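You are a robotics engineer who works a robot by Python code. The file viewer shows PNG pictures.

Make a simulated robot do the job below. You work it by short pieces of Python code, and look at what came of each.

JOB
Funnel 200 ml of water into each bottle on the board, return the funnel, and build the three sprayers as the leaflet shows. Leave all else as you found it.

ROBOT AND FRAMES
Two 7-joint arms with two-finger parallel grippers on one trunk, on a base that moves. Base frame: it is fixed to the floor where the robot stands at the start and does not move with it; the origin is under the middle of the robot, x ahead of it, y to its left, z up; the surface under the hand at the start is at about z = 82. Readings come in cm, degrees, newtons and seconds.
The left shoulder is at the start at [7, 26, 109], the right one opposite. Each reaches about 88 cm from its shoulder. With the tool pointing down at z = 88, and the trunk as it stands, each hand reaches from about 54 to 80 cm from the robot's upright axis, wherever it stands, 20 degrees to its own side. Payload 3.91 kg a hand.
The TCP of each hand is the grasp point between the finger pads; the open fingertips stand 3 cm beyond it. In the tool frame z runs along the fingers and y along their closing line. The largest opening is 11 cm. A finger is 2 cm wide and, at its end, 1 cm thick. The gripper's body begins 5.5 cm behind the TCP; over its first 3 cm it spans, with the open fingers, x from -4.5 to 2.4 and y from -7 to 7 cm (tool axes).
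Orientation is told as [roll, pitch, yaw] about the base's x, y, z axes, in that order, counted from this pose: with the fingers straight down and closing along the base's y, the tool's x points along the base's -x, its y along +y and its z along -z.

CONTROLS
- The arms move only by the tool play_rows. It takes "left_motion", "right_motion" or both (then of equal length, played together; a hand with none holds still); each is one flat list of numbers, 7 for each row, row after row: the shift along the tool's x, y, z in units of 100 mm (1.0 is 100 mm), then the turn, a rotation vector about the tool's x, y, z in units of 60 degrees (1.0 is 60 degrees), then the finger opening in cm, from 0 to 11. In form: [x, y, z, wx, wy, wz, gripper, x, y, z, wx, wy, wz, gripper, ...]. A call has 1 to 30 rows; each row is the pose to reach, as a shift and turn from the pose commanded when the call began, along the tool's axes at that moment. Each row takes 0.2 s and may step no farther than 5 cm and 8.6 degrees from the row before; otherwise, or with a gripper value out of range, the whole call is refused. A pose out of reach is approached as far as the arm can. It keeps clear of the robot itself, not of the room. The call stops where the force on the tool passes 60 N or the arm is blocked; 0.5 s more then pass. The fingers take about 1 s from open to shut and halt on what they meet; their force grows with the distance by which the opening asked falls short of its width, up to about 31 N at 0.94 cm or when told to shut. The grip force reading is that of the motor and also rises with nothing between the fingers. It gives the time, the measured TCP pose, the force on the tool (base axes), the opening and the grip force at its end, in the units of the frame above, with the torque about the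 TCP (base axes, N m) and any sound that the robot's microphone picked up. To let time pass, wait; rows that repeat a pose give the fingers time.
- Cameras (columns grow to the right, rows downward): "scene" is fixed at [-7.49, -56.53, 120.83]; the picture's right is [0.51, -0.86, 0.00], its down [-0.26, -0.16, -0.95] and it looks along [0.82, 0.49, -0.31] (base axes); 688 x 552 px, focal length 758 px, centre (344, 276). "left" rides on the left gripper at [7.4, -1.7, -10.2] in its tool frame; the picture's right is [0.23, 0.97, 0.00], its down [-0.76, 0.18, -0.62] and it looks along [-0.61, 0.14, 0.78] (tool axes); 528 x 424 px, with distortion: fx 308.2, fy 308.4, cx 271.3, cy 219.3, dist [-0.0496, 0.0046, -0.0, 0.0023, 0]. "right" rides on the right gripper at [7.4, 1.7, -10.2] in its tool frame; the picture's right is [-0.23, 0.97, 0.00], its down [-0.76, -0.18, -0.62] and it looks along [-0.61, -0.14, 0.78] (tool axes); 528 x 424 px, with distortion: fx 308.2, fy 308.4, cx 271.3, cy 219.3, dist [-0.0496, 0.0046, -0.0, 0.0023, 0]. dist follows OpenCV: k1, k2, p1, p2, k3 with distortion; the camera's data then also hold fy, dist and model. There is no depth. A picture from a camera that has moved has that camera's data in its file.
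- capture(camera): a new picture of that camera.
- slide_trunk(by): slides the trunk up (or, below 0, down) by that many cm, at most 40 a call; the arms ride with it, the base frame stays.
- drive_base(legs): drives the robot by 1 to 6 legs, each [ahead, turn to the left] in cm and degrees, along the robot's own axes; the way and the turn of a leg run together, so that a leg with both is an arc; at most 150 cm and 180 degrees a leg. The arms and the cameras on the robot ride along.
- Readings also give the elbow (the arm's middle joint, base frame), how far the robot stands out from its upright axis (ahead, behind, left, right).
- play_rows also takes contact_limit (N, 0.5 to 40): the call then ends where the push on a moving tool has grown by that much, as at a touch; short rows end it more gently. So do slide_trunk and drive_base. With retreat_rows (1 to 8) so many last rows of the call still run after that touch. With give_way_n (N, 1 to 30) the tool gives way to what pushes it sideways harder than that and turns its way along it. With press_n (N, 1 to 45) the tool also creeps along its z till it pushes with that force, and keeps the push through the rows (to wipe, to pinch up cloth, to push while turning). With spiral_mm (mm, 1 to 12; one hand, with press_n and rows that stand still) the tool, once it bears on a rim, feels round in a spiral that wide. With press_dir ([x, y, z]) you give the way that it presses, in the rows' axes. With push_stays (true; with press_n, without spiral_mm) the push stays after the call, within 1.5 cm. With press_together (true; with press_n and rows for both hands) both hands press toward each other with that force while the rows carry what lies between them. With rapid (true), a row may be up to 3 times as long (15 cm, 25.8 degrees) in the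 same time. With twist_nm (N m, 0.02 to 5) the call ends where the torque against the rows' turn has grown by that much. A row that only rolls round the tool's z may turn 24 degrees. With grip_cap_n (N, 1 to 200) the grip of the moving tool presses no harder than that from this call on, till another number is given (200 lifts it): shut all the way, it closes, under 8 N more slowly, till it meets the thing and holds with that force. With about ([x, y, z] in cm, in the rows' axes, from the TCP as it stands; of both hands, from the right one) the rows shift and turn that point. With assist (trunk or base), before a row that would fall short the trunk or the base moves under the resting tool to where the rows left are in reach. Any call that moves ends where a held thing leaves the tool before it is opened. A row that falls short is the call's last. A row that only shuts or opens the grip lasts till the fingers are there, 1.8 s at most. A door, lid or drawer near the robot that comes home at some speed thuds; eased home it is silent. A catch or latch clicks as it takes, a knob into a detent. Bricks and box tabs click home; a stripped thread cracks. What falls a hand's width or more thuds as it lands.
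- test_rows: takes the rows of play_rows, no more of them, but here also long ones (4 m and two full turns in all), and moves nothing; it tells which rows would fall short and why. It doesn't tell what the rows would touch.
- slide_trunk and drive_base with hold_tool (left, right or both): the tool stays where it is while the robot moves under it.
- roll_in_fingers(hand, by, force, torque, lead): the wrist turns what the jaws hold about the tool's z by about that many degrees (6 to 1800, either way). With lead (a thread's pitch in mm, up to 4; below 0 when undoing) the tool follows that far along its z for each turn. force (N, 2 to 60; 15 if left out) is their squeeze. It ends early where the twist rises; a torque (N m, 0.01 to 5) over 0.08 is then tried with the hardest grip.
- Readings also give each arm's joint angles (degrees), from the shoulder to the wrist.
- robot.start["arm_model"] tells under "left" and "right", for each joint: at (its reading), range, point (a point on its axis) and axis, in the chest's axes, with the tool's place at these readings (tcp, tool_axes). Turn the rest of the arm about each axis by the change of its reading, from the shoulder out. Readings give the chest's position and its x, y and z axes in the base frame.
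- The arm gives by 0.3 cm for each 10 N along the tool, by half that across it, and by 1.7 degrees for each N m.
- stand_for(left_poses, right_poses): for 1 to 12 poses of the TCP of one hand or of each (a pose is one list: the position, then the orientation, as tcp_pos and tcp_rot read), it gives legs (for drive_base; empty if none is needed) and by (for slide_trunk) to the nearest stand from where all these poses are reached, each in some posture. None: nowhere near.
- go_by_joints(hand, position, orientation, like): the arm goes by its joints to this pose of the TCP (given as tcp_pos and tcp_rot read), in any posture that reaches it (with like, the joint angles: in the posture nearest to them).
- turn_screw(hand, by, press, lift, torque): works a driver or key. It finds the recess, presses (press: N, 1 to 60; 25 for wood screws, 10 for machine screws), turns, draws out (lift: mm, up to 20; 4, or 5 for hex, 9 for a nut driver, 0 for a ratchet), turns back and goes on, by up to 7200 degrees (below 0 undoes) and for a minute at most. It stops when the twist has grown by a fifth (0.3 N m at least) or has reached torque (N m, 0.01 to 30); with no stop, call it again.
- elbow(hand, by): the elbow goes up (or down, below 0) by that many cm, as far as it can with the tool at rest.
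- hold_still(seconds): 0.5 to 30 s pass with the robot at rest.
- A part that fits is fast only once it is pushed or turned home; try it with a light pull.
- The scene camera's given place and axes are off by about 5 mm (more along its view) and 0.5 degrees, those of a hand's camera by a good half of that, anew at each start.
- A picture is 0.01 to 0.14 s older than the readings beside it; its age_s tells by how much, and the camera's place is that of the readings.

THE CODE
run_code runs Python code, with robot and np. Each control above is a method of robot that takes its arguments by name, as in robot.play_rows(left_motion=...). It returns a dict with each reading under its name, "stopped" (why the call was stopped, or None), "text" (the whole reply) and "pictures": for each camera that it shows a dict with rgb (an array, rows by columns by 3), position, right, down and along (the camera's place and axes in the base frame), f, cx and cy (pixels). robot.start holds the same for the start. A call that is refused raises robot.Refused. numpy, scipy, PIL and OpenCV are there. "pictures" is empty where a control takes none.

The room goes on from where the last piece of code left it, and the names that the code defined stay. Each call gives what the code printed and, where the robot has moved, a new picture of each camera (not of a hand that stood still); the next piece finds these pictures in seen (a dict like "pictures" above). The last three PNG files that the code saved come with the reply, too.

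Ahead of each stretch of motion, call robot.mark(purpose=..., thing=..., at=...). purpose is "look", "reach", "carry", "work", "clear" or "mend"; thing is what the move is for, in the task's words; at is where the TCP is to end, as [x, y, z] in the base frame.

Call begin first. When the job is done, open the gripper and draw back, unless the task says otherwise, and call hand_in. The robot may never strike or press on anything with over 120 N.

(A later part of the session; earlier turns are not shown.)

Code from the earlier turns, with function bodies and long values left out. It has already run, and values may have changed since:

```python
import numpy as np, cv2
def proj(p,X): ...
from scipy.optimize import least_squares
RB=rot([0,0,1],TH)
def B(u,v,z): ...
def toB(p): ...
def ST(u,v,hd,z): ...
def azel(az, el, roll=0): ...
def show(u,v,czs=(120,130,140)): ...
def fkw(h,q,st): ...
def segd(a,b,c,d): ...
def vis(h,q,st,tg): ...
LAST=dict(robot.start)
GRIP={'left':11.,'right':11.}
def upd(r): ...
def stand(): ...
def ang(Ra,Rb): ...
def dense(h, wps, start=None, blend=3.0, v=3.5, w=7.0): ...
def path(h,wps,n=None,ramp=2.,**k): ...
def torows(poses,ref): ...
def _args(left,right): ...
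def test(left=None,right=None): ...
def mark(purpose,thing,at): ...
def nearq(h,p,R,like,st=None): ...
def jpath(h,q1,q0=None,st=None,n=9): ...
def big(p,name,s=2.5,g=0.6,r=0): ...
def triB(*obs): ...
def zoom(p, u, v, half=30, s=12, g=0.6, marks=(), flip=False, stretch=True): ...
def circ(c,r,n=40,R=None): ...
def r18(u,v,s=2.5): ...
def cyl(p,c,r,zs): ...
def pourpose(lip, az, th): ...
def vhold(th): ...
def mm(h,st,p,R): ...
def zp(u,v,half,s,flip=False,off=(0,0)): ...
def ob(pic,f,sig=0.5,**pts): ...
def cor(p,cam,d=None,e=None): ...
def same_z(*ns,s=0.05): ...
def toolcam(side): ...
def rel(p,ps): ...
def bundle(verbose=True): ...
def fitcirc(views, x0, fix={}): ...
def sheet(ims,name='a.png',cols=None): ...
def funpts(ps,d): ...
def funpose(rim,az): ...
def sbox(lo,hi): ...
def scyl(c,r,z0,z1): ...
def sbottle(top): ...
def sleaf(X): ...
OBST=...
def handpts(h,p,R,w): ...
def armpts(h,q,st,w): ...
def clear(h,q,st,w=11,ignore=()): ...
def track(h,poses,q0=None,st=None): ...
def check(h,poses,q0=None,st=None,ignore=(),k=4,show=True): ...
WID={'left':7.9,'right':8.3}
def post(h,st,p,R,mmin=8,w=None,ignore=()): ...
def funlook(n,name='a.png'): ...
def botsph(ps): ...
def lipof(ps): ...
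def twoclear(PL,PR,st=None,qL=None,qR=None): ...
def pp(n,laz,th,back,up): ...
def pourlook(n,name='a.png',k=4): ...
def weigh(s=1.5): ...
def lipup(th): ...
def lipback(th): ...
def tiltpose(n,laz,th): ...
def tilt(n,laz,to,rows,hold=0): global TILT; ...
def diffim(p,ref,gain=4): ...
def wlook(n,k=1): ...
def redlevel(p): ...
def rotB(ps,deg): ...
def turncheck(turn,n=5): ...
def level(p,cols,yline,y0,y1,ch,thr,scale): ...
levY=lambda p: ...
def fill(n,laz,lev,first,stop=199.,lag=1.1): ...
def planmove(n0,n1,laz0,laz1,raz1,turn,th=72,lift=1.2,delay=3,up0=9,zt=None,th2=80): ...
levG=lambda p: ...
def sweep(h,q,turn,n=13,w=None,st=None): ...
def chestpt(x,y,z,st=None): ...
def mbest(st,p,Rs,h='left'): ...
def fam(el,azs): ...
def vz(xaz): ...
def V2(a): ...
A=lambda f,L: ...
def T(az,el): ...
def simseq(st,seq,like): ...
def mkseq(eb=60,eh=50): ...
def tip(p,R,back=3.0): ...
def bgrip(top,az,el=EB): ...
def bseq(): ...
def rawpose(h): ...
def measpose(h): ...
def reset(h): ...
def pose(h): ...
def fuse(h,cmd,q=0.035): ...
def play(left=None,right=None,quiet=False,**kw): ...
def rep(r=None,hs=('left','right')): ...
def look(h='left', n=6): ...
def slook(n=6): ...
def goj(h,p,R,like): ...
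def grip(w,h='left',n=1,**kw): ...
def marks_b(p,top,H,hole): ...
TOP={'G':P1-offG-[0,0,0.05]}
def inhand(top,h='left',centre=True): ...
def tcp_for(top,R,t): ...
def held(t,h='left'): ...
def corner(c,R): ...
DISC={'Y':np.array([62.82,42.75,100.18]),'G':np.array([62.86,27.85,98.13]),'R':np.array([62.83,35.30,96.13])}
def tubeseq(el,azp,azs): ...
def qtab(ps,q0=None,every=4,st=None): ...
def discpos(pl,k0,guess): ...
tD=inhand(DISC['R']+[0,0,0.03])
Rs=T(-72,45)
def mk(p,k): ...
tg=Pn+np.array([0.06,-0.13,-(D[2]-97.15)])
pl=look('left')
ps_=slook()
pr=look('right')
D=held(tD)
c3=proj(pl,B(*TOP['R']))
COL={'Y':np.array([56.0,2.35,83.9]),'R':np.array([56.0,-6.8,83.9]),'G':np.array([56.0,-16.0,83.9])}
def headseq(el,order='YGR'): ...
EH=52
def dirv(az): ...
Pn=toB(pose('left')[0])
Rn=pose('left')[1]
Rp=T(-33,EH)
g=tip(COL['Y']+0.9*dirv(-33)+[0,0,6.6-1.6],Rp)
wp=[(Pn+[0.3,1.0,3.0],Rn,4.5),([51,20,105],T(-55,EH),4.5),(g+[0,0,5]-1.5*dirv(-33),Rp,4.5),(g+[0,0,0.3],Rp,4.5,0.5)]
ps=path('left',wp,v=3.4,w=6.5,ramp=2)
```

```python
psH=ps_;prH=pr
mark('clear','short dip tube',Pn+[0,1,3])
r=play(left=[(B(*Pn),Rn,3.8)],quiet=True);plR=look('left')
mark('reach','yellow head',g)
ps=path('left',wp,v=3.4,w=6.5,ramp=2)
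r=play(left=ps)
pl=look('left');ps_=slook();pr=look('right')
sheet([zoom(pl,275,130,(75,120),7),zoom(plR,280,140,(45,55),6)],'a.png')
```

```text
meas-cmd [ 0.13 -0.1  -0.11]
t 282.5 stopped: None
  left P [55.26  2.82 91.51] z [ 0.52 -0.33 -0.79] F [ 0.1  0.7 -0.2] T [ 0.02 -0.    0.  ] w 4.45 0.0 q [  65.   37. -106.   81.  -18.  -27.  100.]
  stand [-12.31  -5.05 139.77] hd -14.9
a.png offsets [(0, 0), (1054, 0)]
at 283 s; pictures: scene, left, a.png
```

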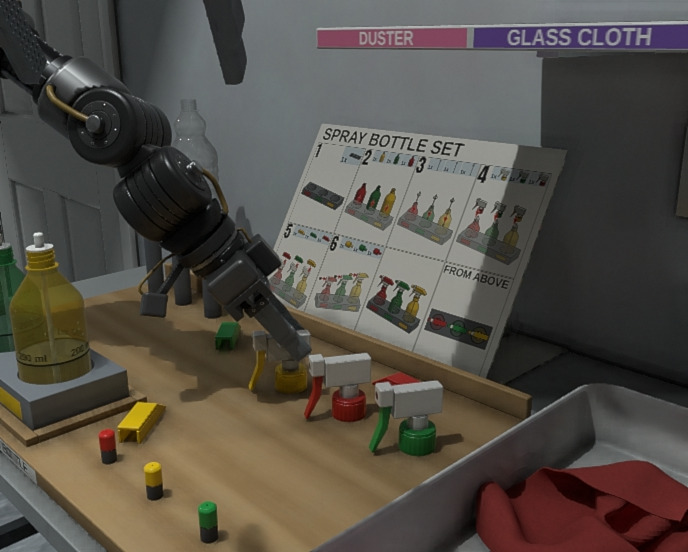

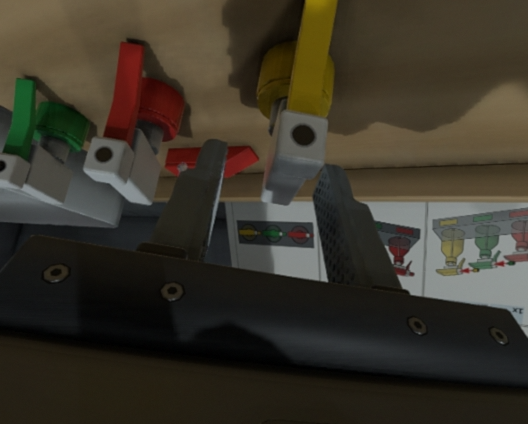

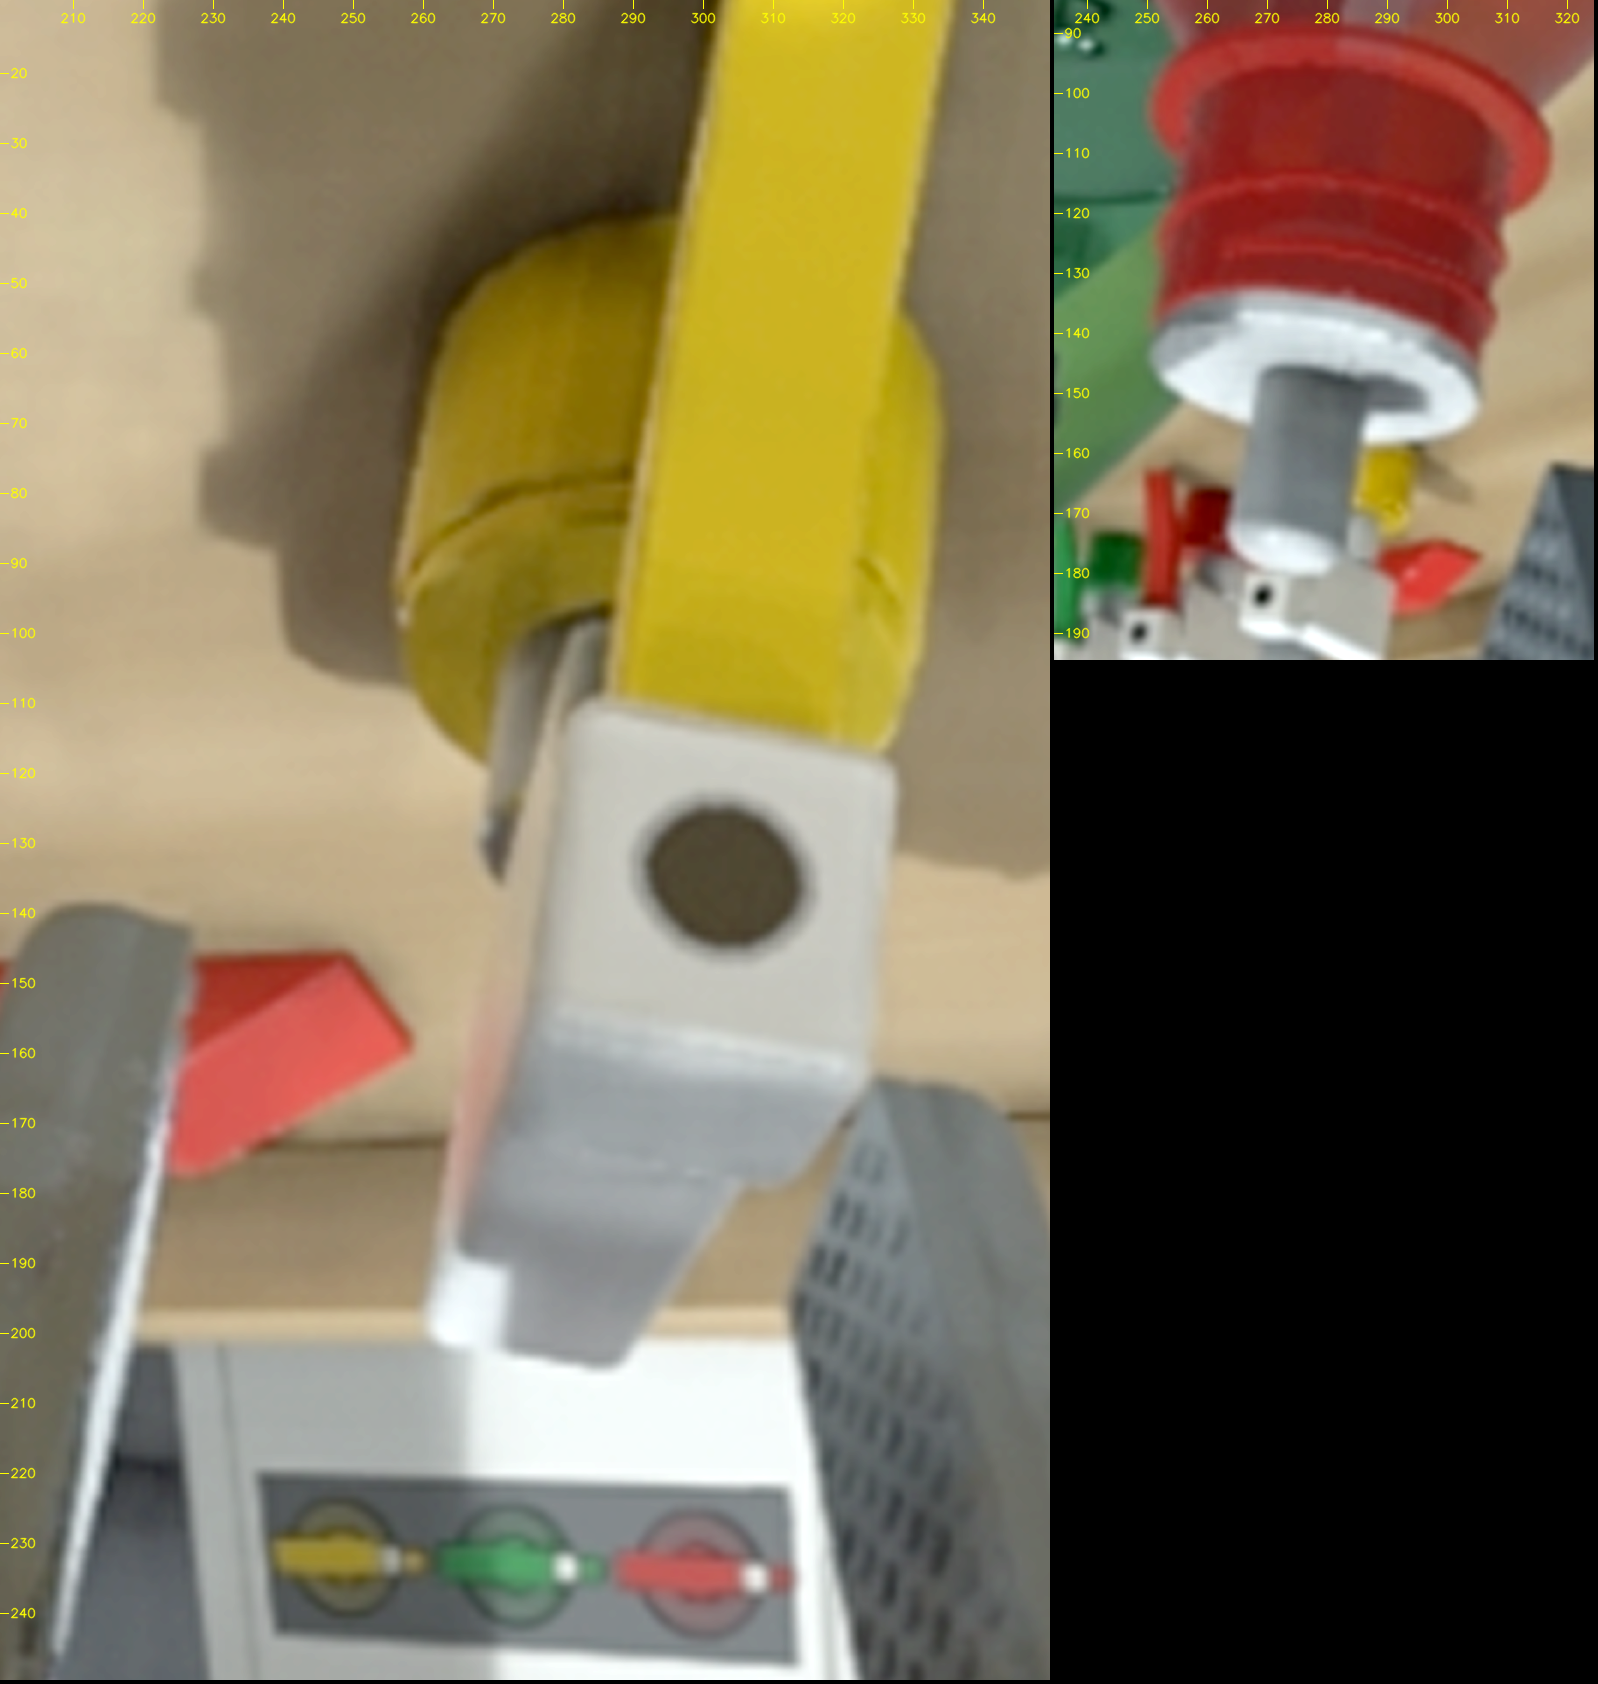

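```python
plH=pl
def zz(pts,u0,v0,s): return (np.array(pts,float)+0.5)/s-0.5+[u0,v0]
sheet([zoom(pl,95,125,(100,95),8)],'a.png')
names=['Lh','zh','wb','zb0','zb1','Lb','f','k','w','z0','z1','rc']
x0=dict(Lh=3.9,zh=5.9,wb=0.8,zb0=5.1,zb1=6.7,Lb=2.6,f=2.3,k=2.3,w=0.7,z0=3.9,z1=6.5,rc=1.65)
def hp(m,n):
    d={'hole':(m['Lh'],0,m['zh'])}
    for sb,s in (('n',1),('f',-1)):
        d['bTF'+sb]=(m['Lh'],s*m['wb'],m['zb1']);d['bBF'+sb]=(m['Lh'],s*m['wb'],m['zb0']);d['bTB'+sb]=(m['Lb'],s*m['wb'],m['zb1']);d['bBB'+sb]=(m['Lb'],s*m['wb'],m['zb0'])
        d['TF'+sb]=(m['f'],s*m['w'],m['z1']);d['BF'+sb]=(m['f'],s*m['w'],m['z0']);d['TB'+sb]=(-m['k'],s*m['w'],m['z1']);d['BB'+sb]=(-m['k'],s*m['w'],m['z0'])
    return np.array(d[n],float)
def hW(c,psi,q):
    a=dirv(psi);b=dirv(psi+90);return B(*(np.array(c)+q[0]*a+q[1]*b+[0,0,q[2]]))
S=lambda p:zz(p,240,325,9);Lz=lambda p:zz(p,200,10,7)
obsH=[]
for k,d in {'G':dict(TFn=(1398,618),TBn=(1828,565),BBn=(1815,785),BFn=(1393,842),TBf=(1778,497),bTFn=(1262,575),bTBn=(1378,562),bBBn=(1378,735),bBFn=(1262,740),bTFf=(1216,520),hole=(1232,635)),
 'R':dict(TFn=(772,352),TBn=(1182,302),BBn=(1175,515),BFn=(776,562),TBf=(1140,247),bTFn=(648,335),bTBn=(757,323),bBBn=(757,460),bBFn=(652,465),bTFf=(618,270)),
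 'Y':dict(TFn=(247,130),TBn=(635,85),BBn=(635,288),BFn=(252,322),TBf=(602,38),bTFn=(132,112),bTBn=(232,103),bBFn=(138,232),bTFf=(107,50))}.items():
    for n,p in d.items(): obsH.append((k,n,psH,S(p),0))
for n,p in dict(hole=(724,877),bBFn=(573,697),bBFf=(900,760),bTFn=(540,1022),bTFf=(868,1080),bTBf=(790,1195),TBn=(425,1338),TBf=(622,1372)).items(): obsH.append(('Y',n,plH,Lz(p),1))
obsH+=[('R','hole',plH,np.array([104.5,154.5]),1),('G','hole',plH,np.array([2.5,165.]),1)]
arcs={'G':S([(1432,1085),(1500,1155),(1595,1175),(1700,1155),(1760,1080)]),'R':S([(830,790),(900,855),(985,872),(1070,855),(1133,790)]),'Y':S([(315,540),(380,598),(455,613),(540,595),(603,535)])}
def cdist(p,c,r,pts):
    cc=proj(p,circ(c,r,200));a=cc[:-1];d=cc[1:]-a;out=[]
    for q in pts:
        t=np.clip(((q-a)*d).sum(1)/(d*d).sum(1),0,1);e=q-(a+t[:,None]*d);i=np.argmin((e*e).sum(1));out.append((e[i,0]*d[i,1]-e[i,1]*d[i,0])/np.linalg.norm(d[i]))
    return out
def unp(x):
    m=dict(zip(names,x[:12]));C={k:np.r_[x[12+3*i:14+3*i],x[21]] for i,k in enumerate('YRG')};psi={k:x[14+3*i] for i,k in enumerate('YRG')};return m,C,psi,x[22:25]
def resH(x):
    m,C,psi,dl=unp(x);r=[]
    for k,n,p,px,l in obsH:
        X=hW(C[k],psi[k],hp(m,n))+(dl if l else 0);r+=list((proj(p,X)-px)*(0.7 if l else 1))
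    for k in arcs: r+=cdist(psH,C[k],m['rc'],arcs[k])
    r+=list(0.7*np.array(cdist(plH,C['Y']+RB.T@dl,m['rc'],Lz([(440,335),(500,265),(600,222),(680,213),(905,305),(938,390)]))))
    r+=list(dl/0.1)+[(x[21]-83.9)/0.1,(psi['Y']-psi['R'])/1.0,(psi['G']-psi['R'])/1.0]
    return np.array(r)
x=np.r_[[x0[n] for n in names],56,2.35,147,56,-6.8,147,56,-16,147,83.9,0,0,0]
s=least_squares(resH,x,loss='soft_l1');HM,HC,HPSI,dl=unp(s.x)
print({k:round(v,2) for k,v in HM.items()});print(HC,HPSI,RB.T@dl,'rms',np.sqrt((s.fun**2).mean()));print(np.round(s.fun,1))
```

```text
{'Lh': np.float64(3.92), 'zh': np.float64(5.75), 'wb': np.float64(0.76), 'zb0': np.float64(4.98), 'zb1': np.float64(6.64), 'Lb': np.float64(2.69), 'f': np.float64(2.52), 'k': np.float64(2.14), 'w': np.float64(0.75), 'z0': np.float64(3.62), 'z1': np.float64(6.22), 'rc': np.float64(1.78)}
{'Y': array([55.91,  2.82, 83.94]), 'R': array([55.93, -6.37, 83.94]), 'G': array([ 56.  , -15.55,  83.94])} {'Y': np.float64(149.9934767224016), 'R': np.float64(149.89393455425034), 'G': np.float64(149.45171874931404)} [ 0.16 -0.05  0.22] rms 0.556375951507819
[-0.5 -1.1 -0.  -0.8  0.5  0.  -0.3 -0.3 -0.1 -0.  -0.1  1.3  0.1  1.2 -0.1 -1.5 -0.2 -0.5  0.5  0.3  0.9 -0.1  0.1 -0.4 -0.4  0.2  0.3  0.1 -0.
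  0.1  0.2  0.6 -0.  -0.9  0.1 -0.9  0.3 -0.7 -0.2  0.1  0.2  0.4  0.1 -0.4 -0.5  0.3 -0.1 -0.3  0.5  0.5  0.4  0.6 -0.2 -0.7  0.1 -0.9 -0.2  0.3
  0.7  1.1 -0.1 -0.2  0.6 -0.4  0.1 -0.3 -1.   0.2  0.   0.7  0.6 -0.9 -0.6 -0.3  0.4 -0.2 -0.1 -0.4 -0.7  0.6  0.7 -0.1 -0.3  0.2 -0.   0.4  0.6
 -0.2  0.2  0.1 -0.5  0.8 -0.   0.4 -0.3 -0.3 -0.1 -0.1 -0.3 -0.6  0.4  1.4 -0.9  2.2  0.4  0.1 -0.4]
at 283 s; pictures: a.png
```

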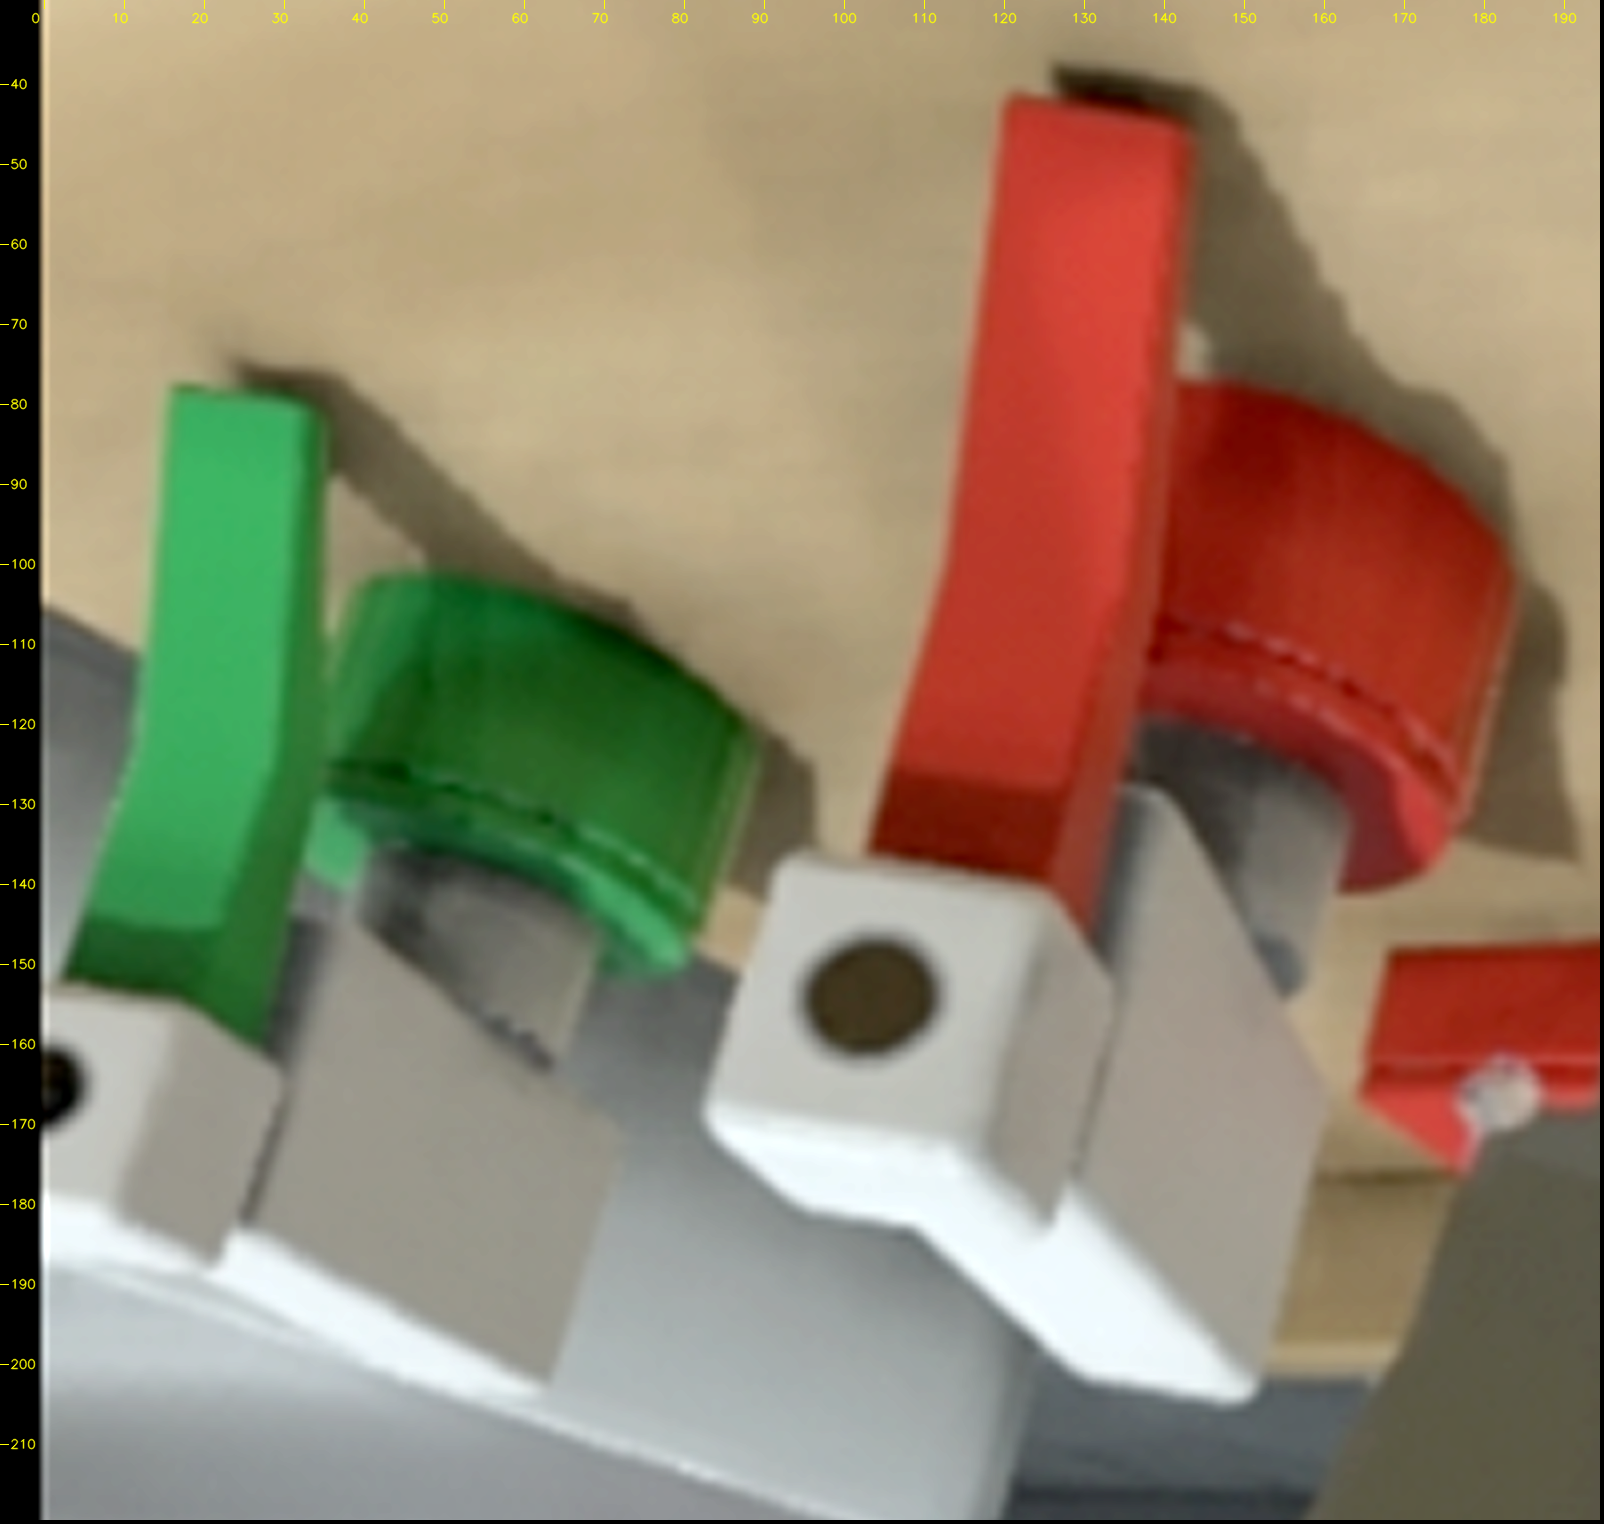

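```python
def hlines(p,C,psi,R=None):
    m=HM;f=lambda q:hW(C,psi,q)
    L=[np.array([f(hp(m,n)) for n in ('bTFn','bTFf','bBFf','bBFn','bTFn','bTBn','bTBf','bTFf')]),np.array([f(hp(m,n)) for n in ('TFn','TBn','TBf','TFf')]),np.array([f(hp(m,n)) for n in ('TBn','BBn','BFn','TFn')]),f(hp(m,'hole'))[None]]
    return [proj(p,l) for l in L]+[proj(p,circ(C,m['rc']))]
CY=HC['Y']+RB.T@dl
Rp=T(-30,EH);g=tip(CY+0.75*dirv(-30)+[0,0,4.62],Rp);print(g)
mark('reach','yellow head',g)
r=play(left=[(B(*(g+[0,0,0.1])),Rp,3.6),(B(*g),Rp,3.0),(B(*g),Rp,3.0)],quiet=True)
p1=look('left')
sheet([zoom(p1,280,125,(60,100),7,marks=hlines(p1,CY,150))],'a.png');rep(hs=('left',))
```

```text
[55.11  3.32 91.15]
  left P [55.08  3.28 91.1 ] z [ 0.53 -0.31 -0.79] F [ 0.5 -0.5 -0.9] T [0.   0.   0.04] w 2.99 0.1 q [  64.   37. -105.   82.  -18.  -30.  102.]
  stand [-12.31  -5.04 139.77] hd -14.9
at 284 s; pictures: scene, left, a.png
```

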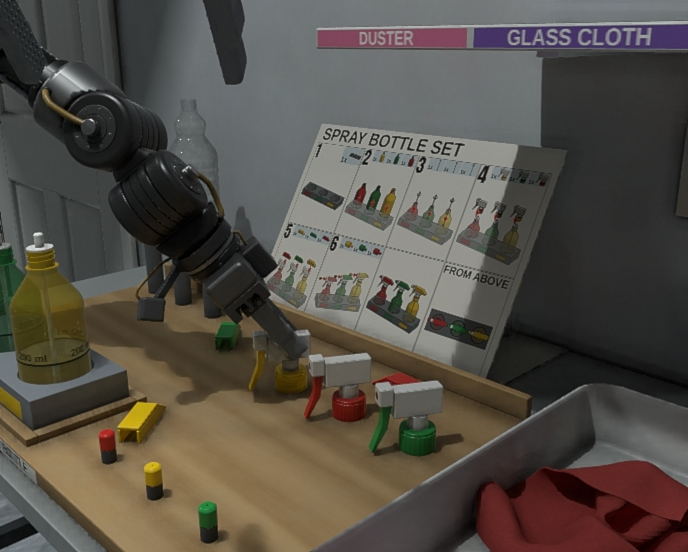

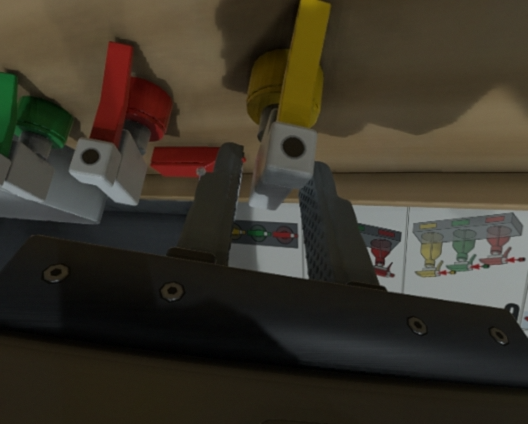

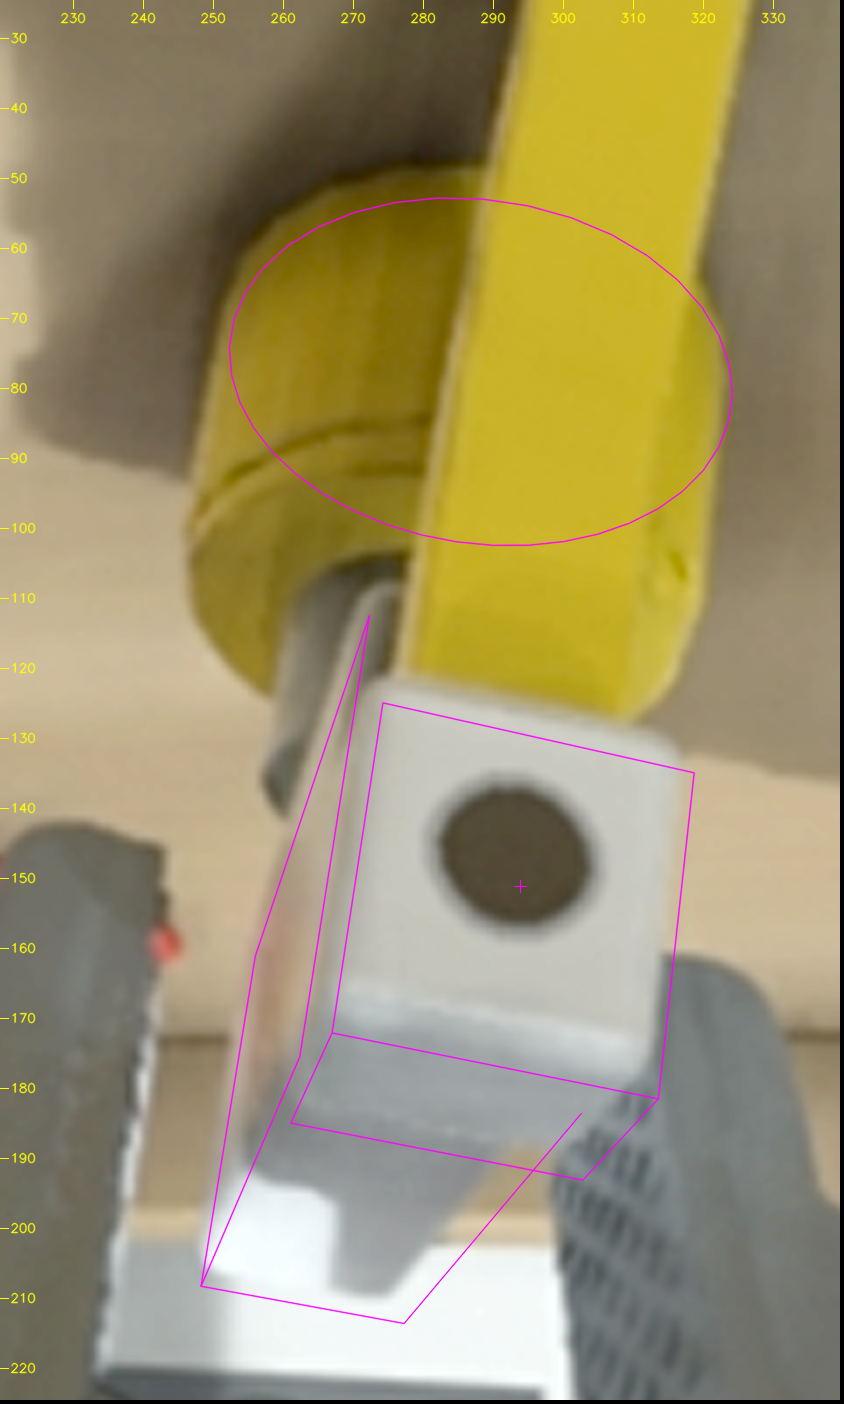

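```python
P0=toB(pose('left')[0])
r=grip(0.,quiet=True,grip_cap_n=200)
w=LAST['left_width'];print(w,LAST['left_gripper_force'],LAST['left_contact_force'])
pg=look('left');psg=slook()
CY2=CY+[0,0,-0.14];tH=inhand(CY2);print(tH)
Rs=T(-90,EH)
over=tcp_for(TOP['Y']+[0,0,2.5],Rs,tH);print(over)
ps=path('left',[(P0+[0,0,1.5],Rp,0,0.5),(P0+[-1,1,11],Rp,0),([46,14.5,over[2]+1.2],T(-62,EH),0),(over,Rs,0)],v=3.2,w=6.5,ramp=2.5,blend=4)
WID['left']=1.5
check('left',ps,k=8,ignore=('headY',));t=test(left=ps)
sheet([zoom(pg,280,125,(60,100),7,marks=hlines(pg,CY2,150)),zoom(psg,280,355,(45,45),10,marks=hlines(psg,HC['Y'],150))],'a.png')
```

```text
1.4 31.1 [0.2, -0.5, -0.2]
[3.47 0.   6.23]
[ 35.74  18.31 110.52]
 check left 16 rows margin 23 jump 6 end q [  84.   80. -102.  121.  -44.   12.   56.] elbow [ 20.  51. 138.] | finger/headR 4.1@0, w6/botY 4.4@0, finger/board 4.7@0, w6/nubY 5.0@0, finger/nubY 5.0@15, cam/botY 5.5@0, cam/nubY 5.8@6, cam/rack 6.1@0
test(16 rows): every row is in reach
a.png offsets [(0, 0), (844, 0)]
at 284 s; pictures: scene, left, a.png
```

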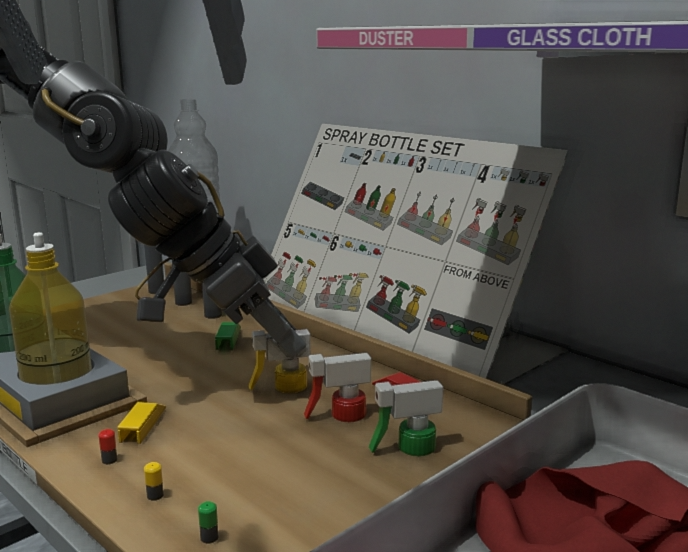

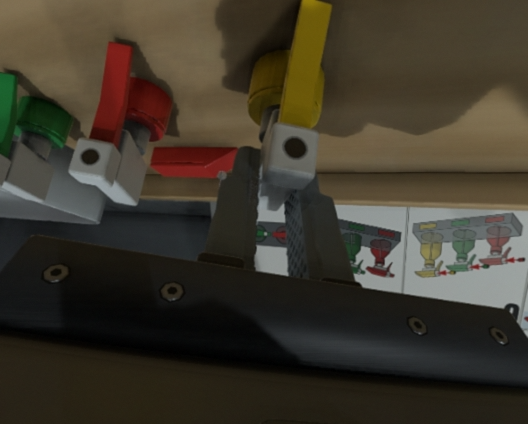

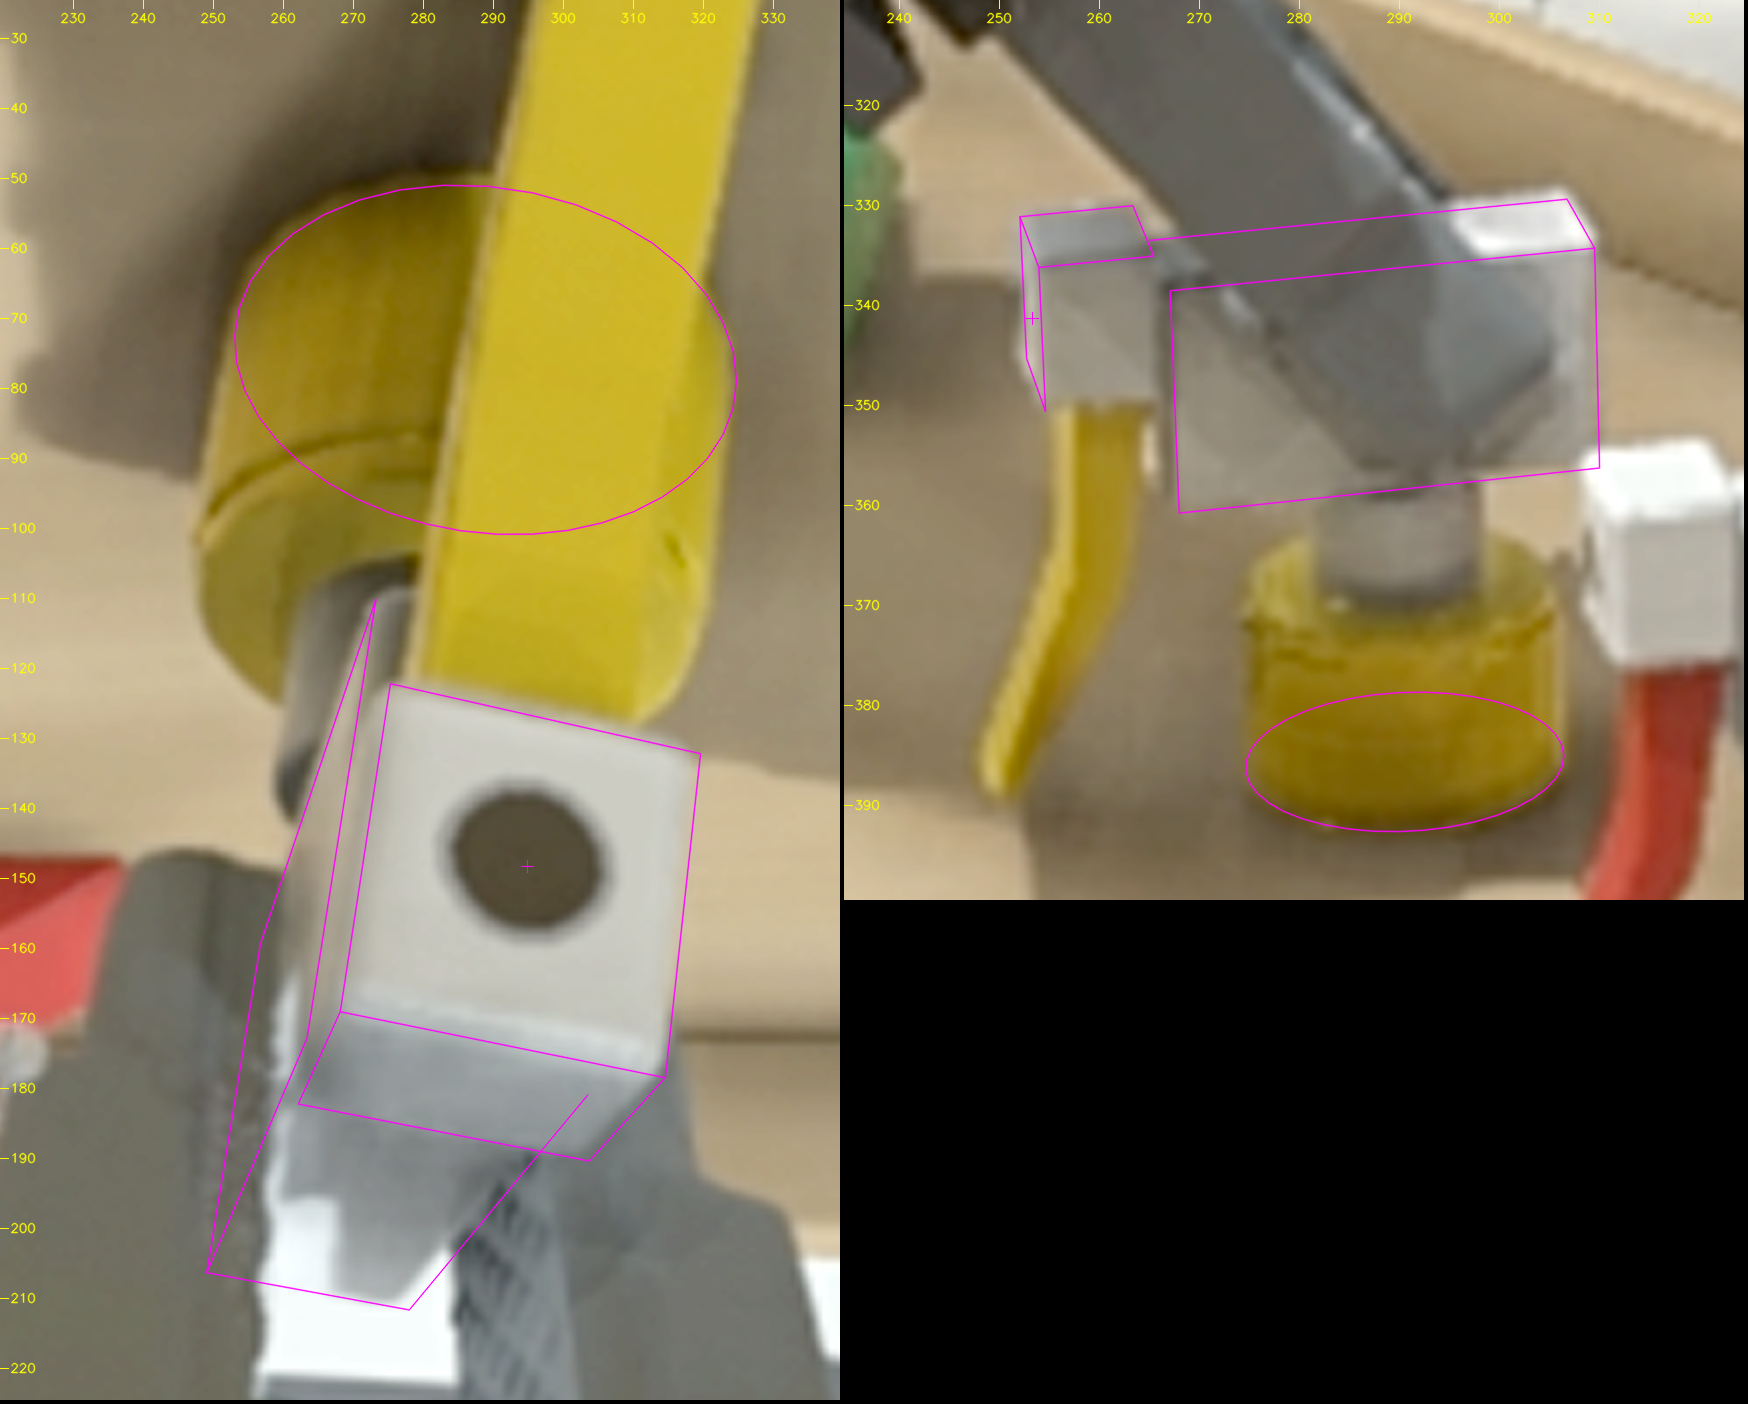

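```python
mark('carry','yellow head',over)
r=play(left=ps)
pl=look('left');ps_=slook();pr=look('right')
Cc=held(tH);print(Cc)
def mkh(p,k): return [proj(p,circ(TOP[k]+[0,0,0.2],1.22)),proj(p,circ(TOP[k]+[0,0,1.6],0.43)),proj(p,circ(Cc,HM['rc']))]
c=proj(ps_,B(*TOP['Y']));c2=proj(pr,B(*TOP['Y']))
sheet([zoom(pl,290,70,(50,70),8,marks=mkh(pl,'Y')),zoom(ps_,c[0],c[1]-25,(30,45),11,marks=mkh(ps_,'Y')),zoom(pr,c2[0],c2[1]+10,(22,35),11,marks=mkh(pr,'Y'))],'a.png')
```

```text
meas-cmd [-0.2  -0.22  0.13]
t 287.8 stopped: None
  left P [ 35.66  18.22 110.57] z [ 0.   -0.62 -0.79] F [-0.5  0.3 -0.2] T [-0.01 -0.01  0.  ] w 1.39 31.7 q [  84.   80. -101.  122.  -44.   12.   56.]
  stand [-12.27  -5.1  140.  ] hd -14.9
[ 35.65  17.11 103.52]
a.png offsets [(0, 0), (804, 0), (1468, 0)]
at 288 s; pictures: scene, left, a.png
```

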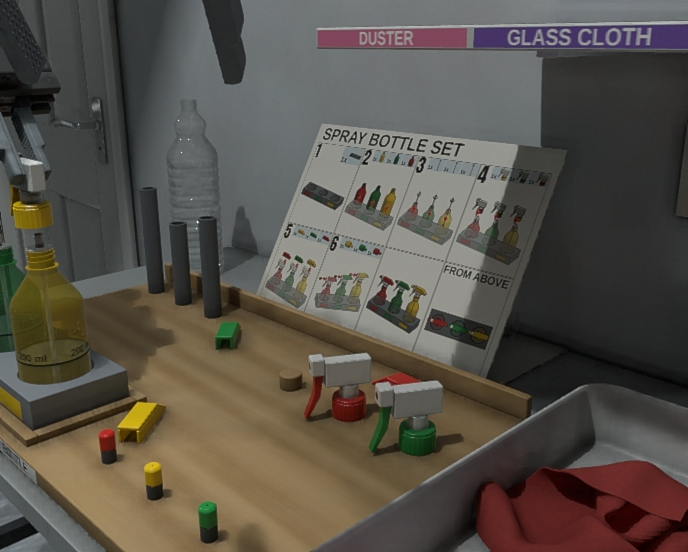

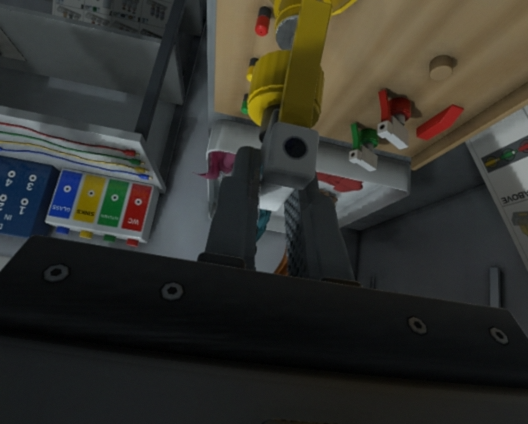

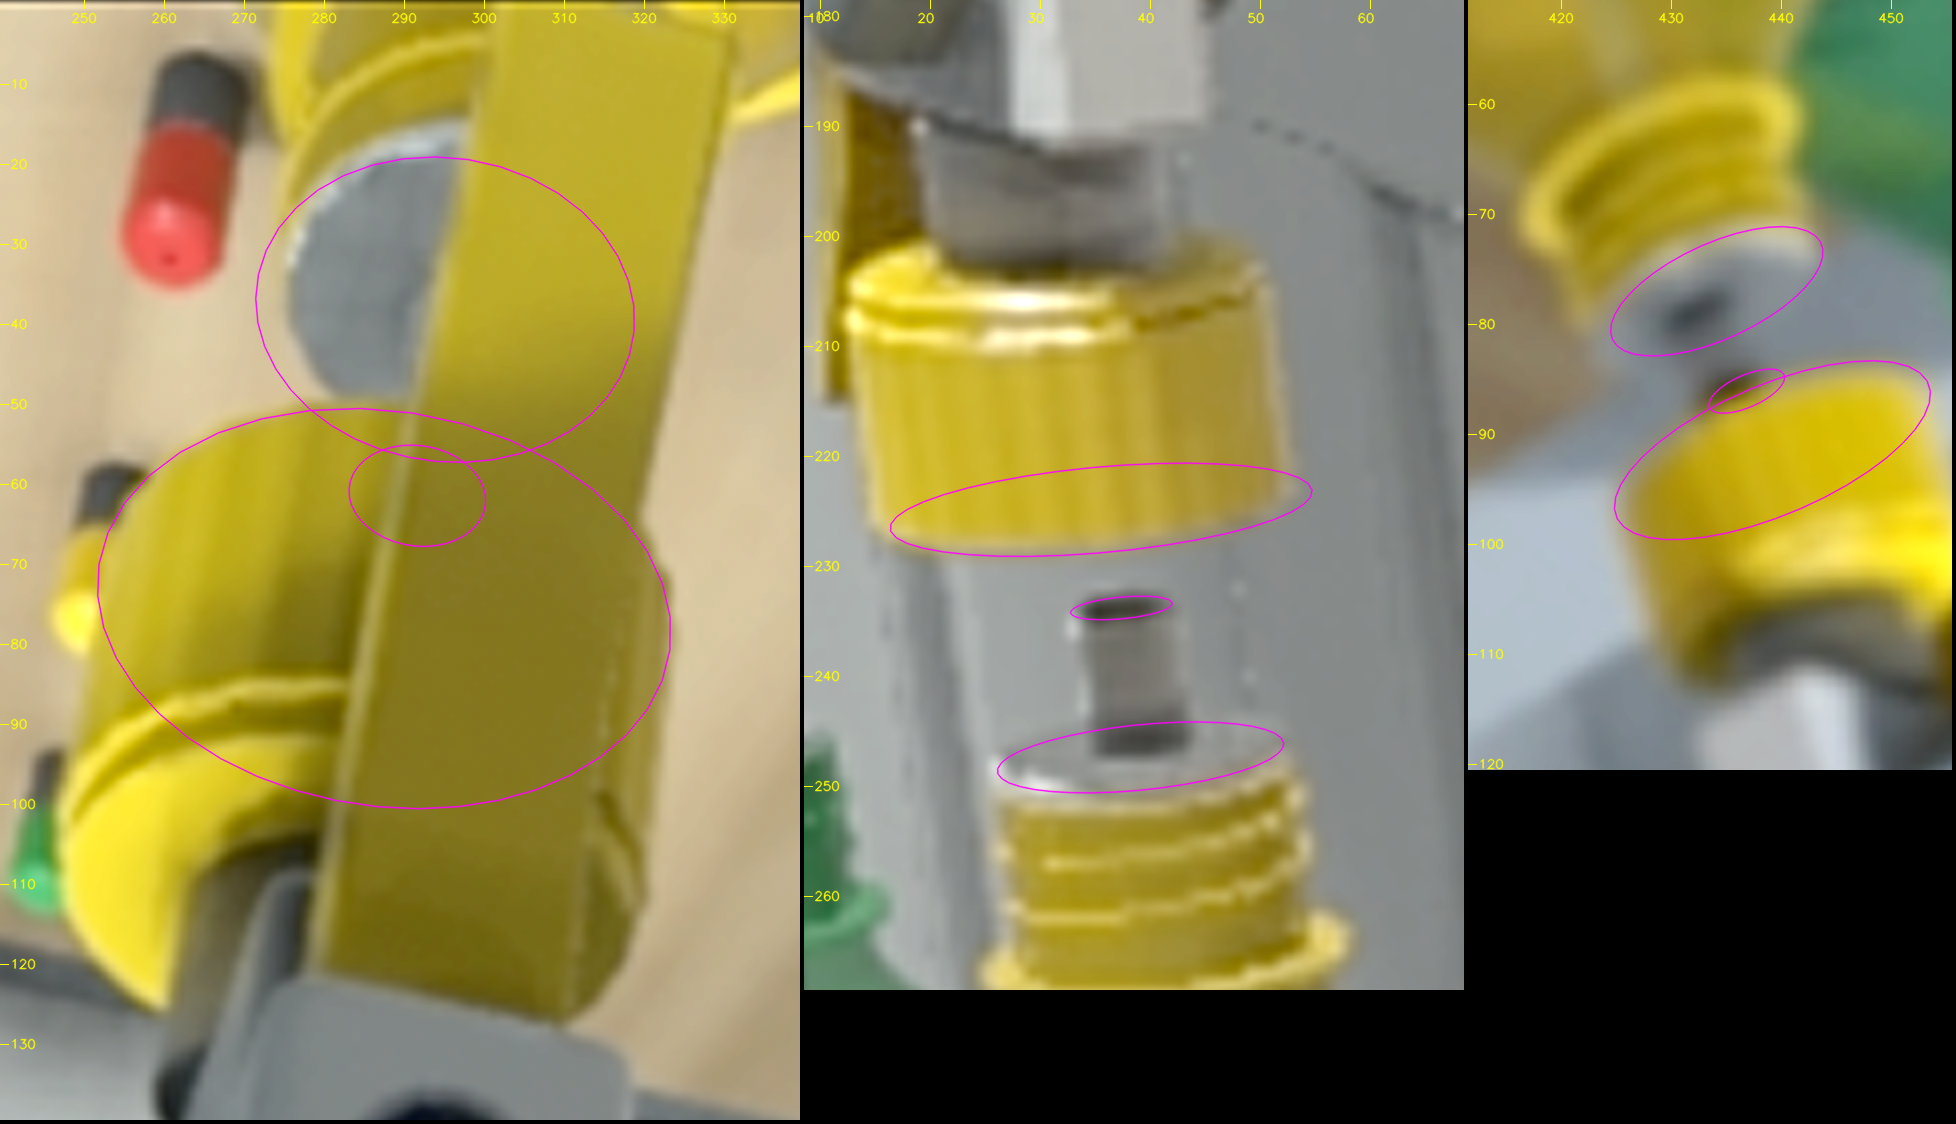

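```python
Pn=toB(pose('left')[0]);b=Pn+[0.27,0.14,0]
mark('carry','yellow head',b-[0,0,4.2])
ps=path('left',[(b-[0,0,0.7],Rs,0),(b-[0,0,1.95],Rs,0)],v=0.6,ramp=1,blend=0.2)
r=play(left=ps,contact_limit=3)
pl=look('left');ps_=slook();pr=look('right')
Cc=held(tH);print(Cc)
def mkh(p,k): return [proj(p,circ(TOP[k]+[0,0,0.2],1.22)),proj(p,circ(TOP[k]-[0,0,1.7],1.59)),proj(p,circ(Cc,HM['rc']))]
sheet([zoom(pl,290,60,(50,60),8,marks=mkh(pl,'Y')),zoom(ps_,c[0],c[1]-10,(30,35),11,marks=mkh(ps_,'Y')),zoom(pr,c2[0],c2[1]+5,(22,35),11,marks=mkh(pr,'Y'))],'a.png')
```

```text
meas-cmd [0.05 0.22 0.07]
t 289.2 stopped: None
  left P [ 35.95  18.45 108.65] z [ 0.   -0.62 -0.79] F [-0.4  0.4  0.2] T [-0.01 -0.02  0.02] w 1.39 31.1 q [  81.   79. -102.  119.  -42.   12.   54.]
  stand [-12.24  -5.14 140.  ] hd -14.9
[ 35.94  17.34 101.6 ]
a.png offsets [(0, 0), (804, 0), (1468, 0)]
at 289 s; pictures: scene, left, a.png
```

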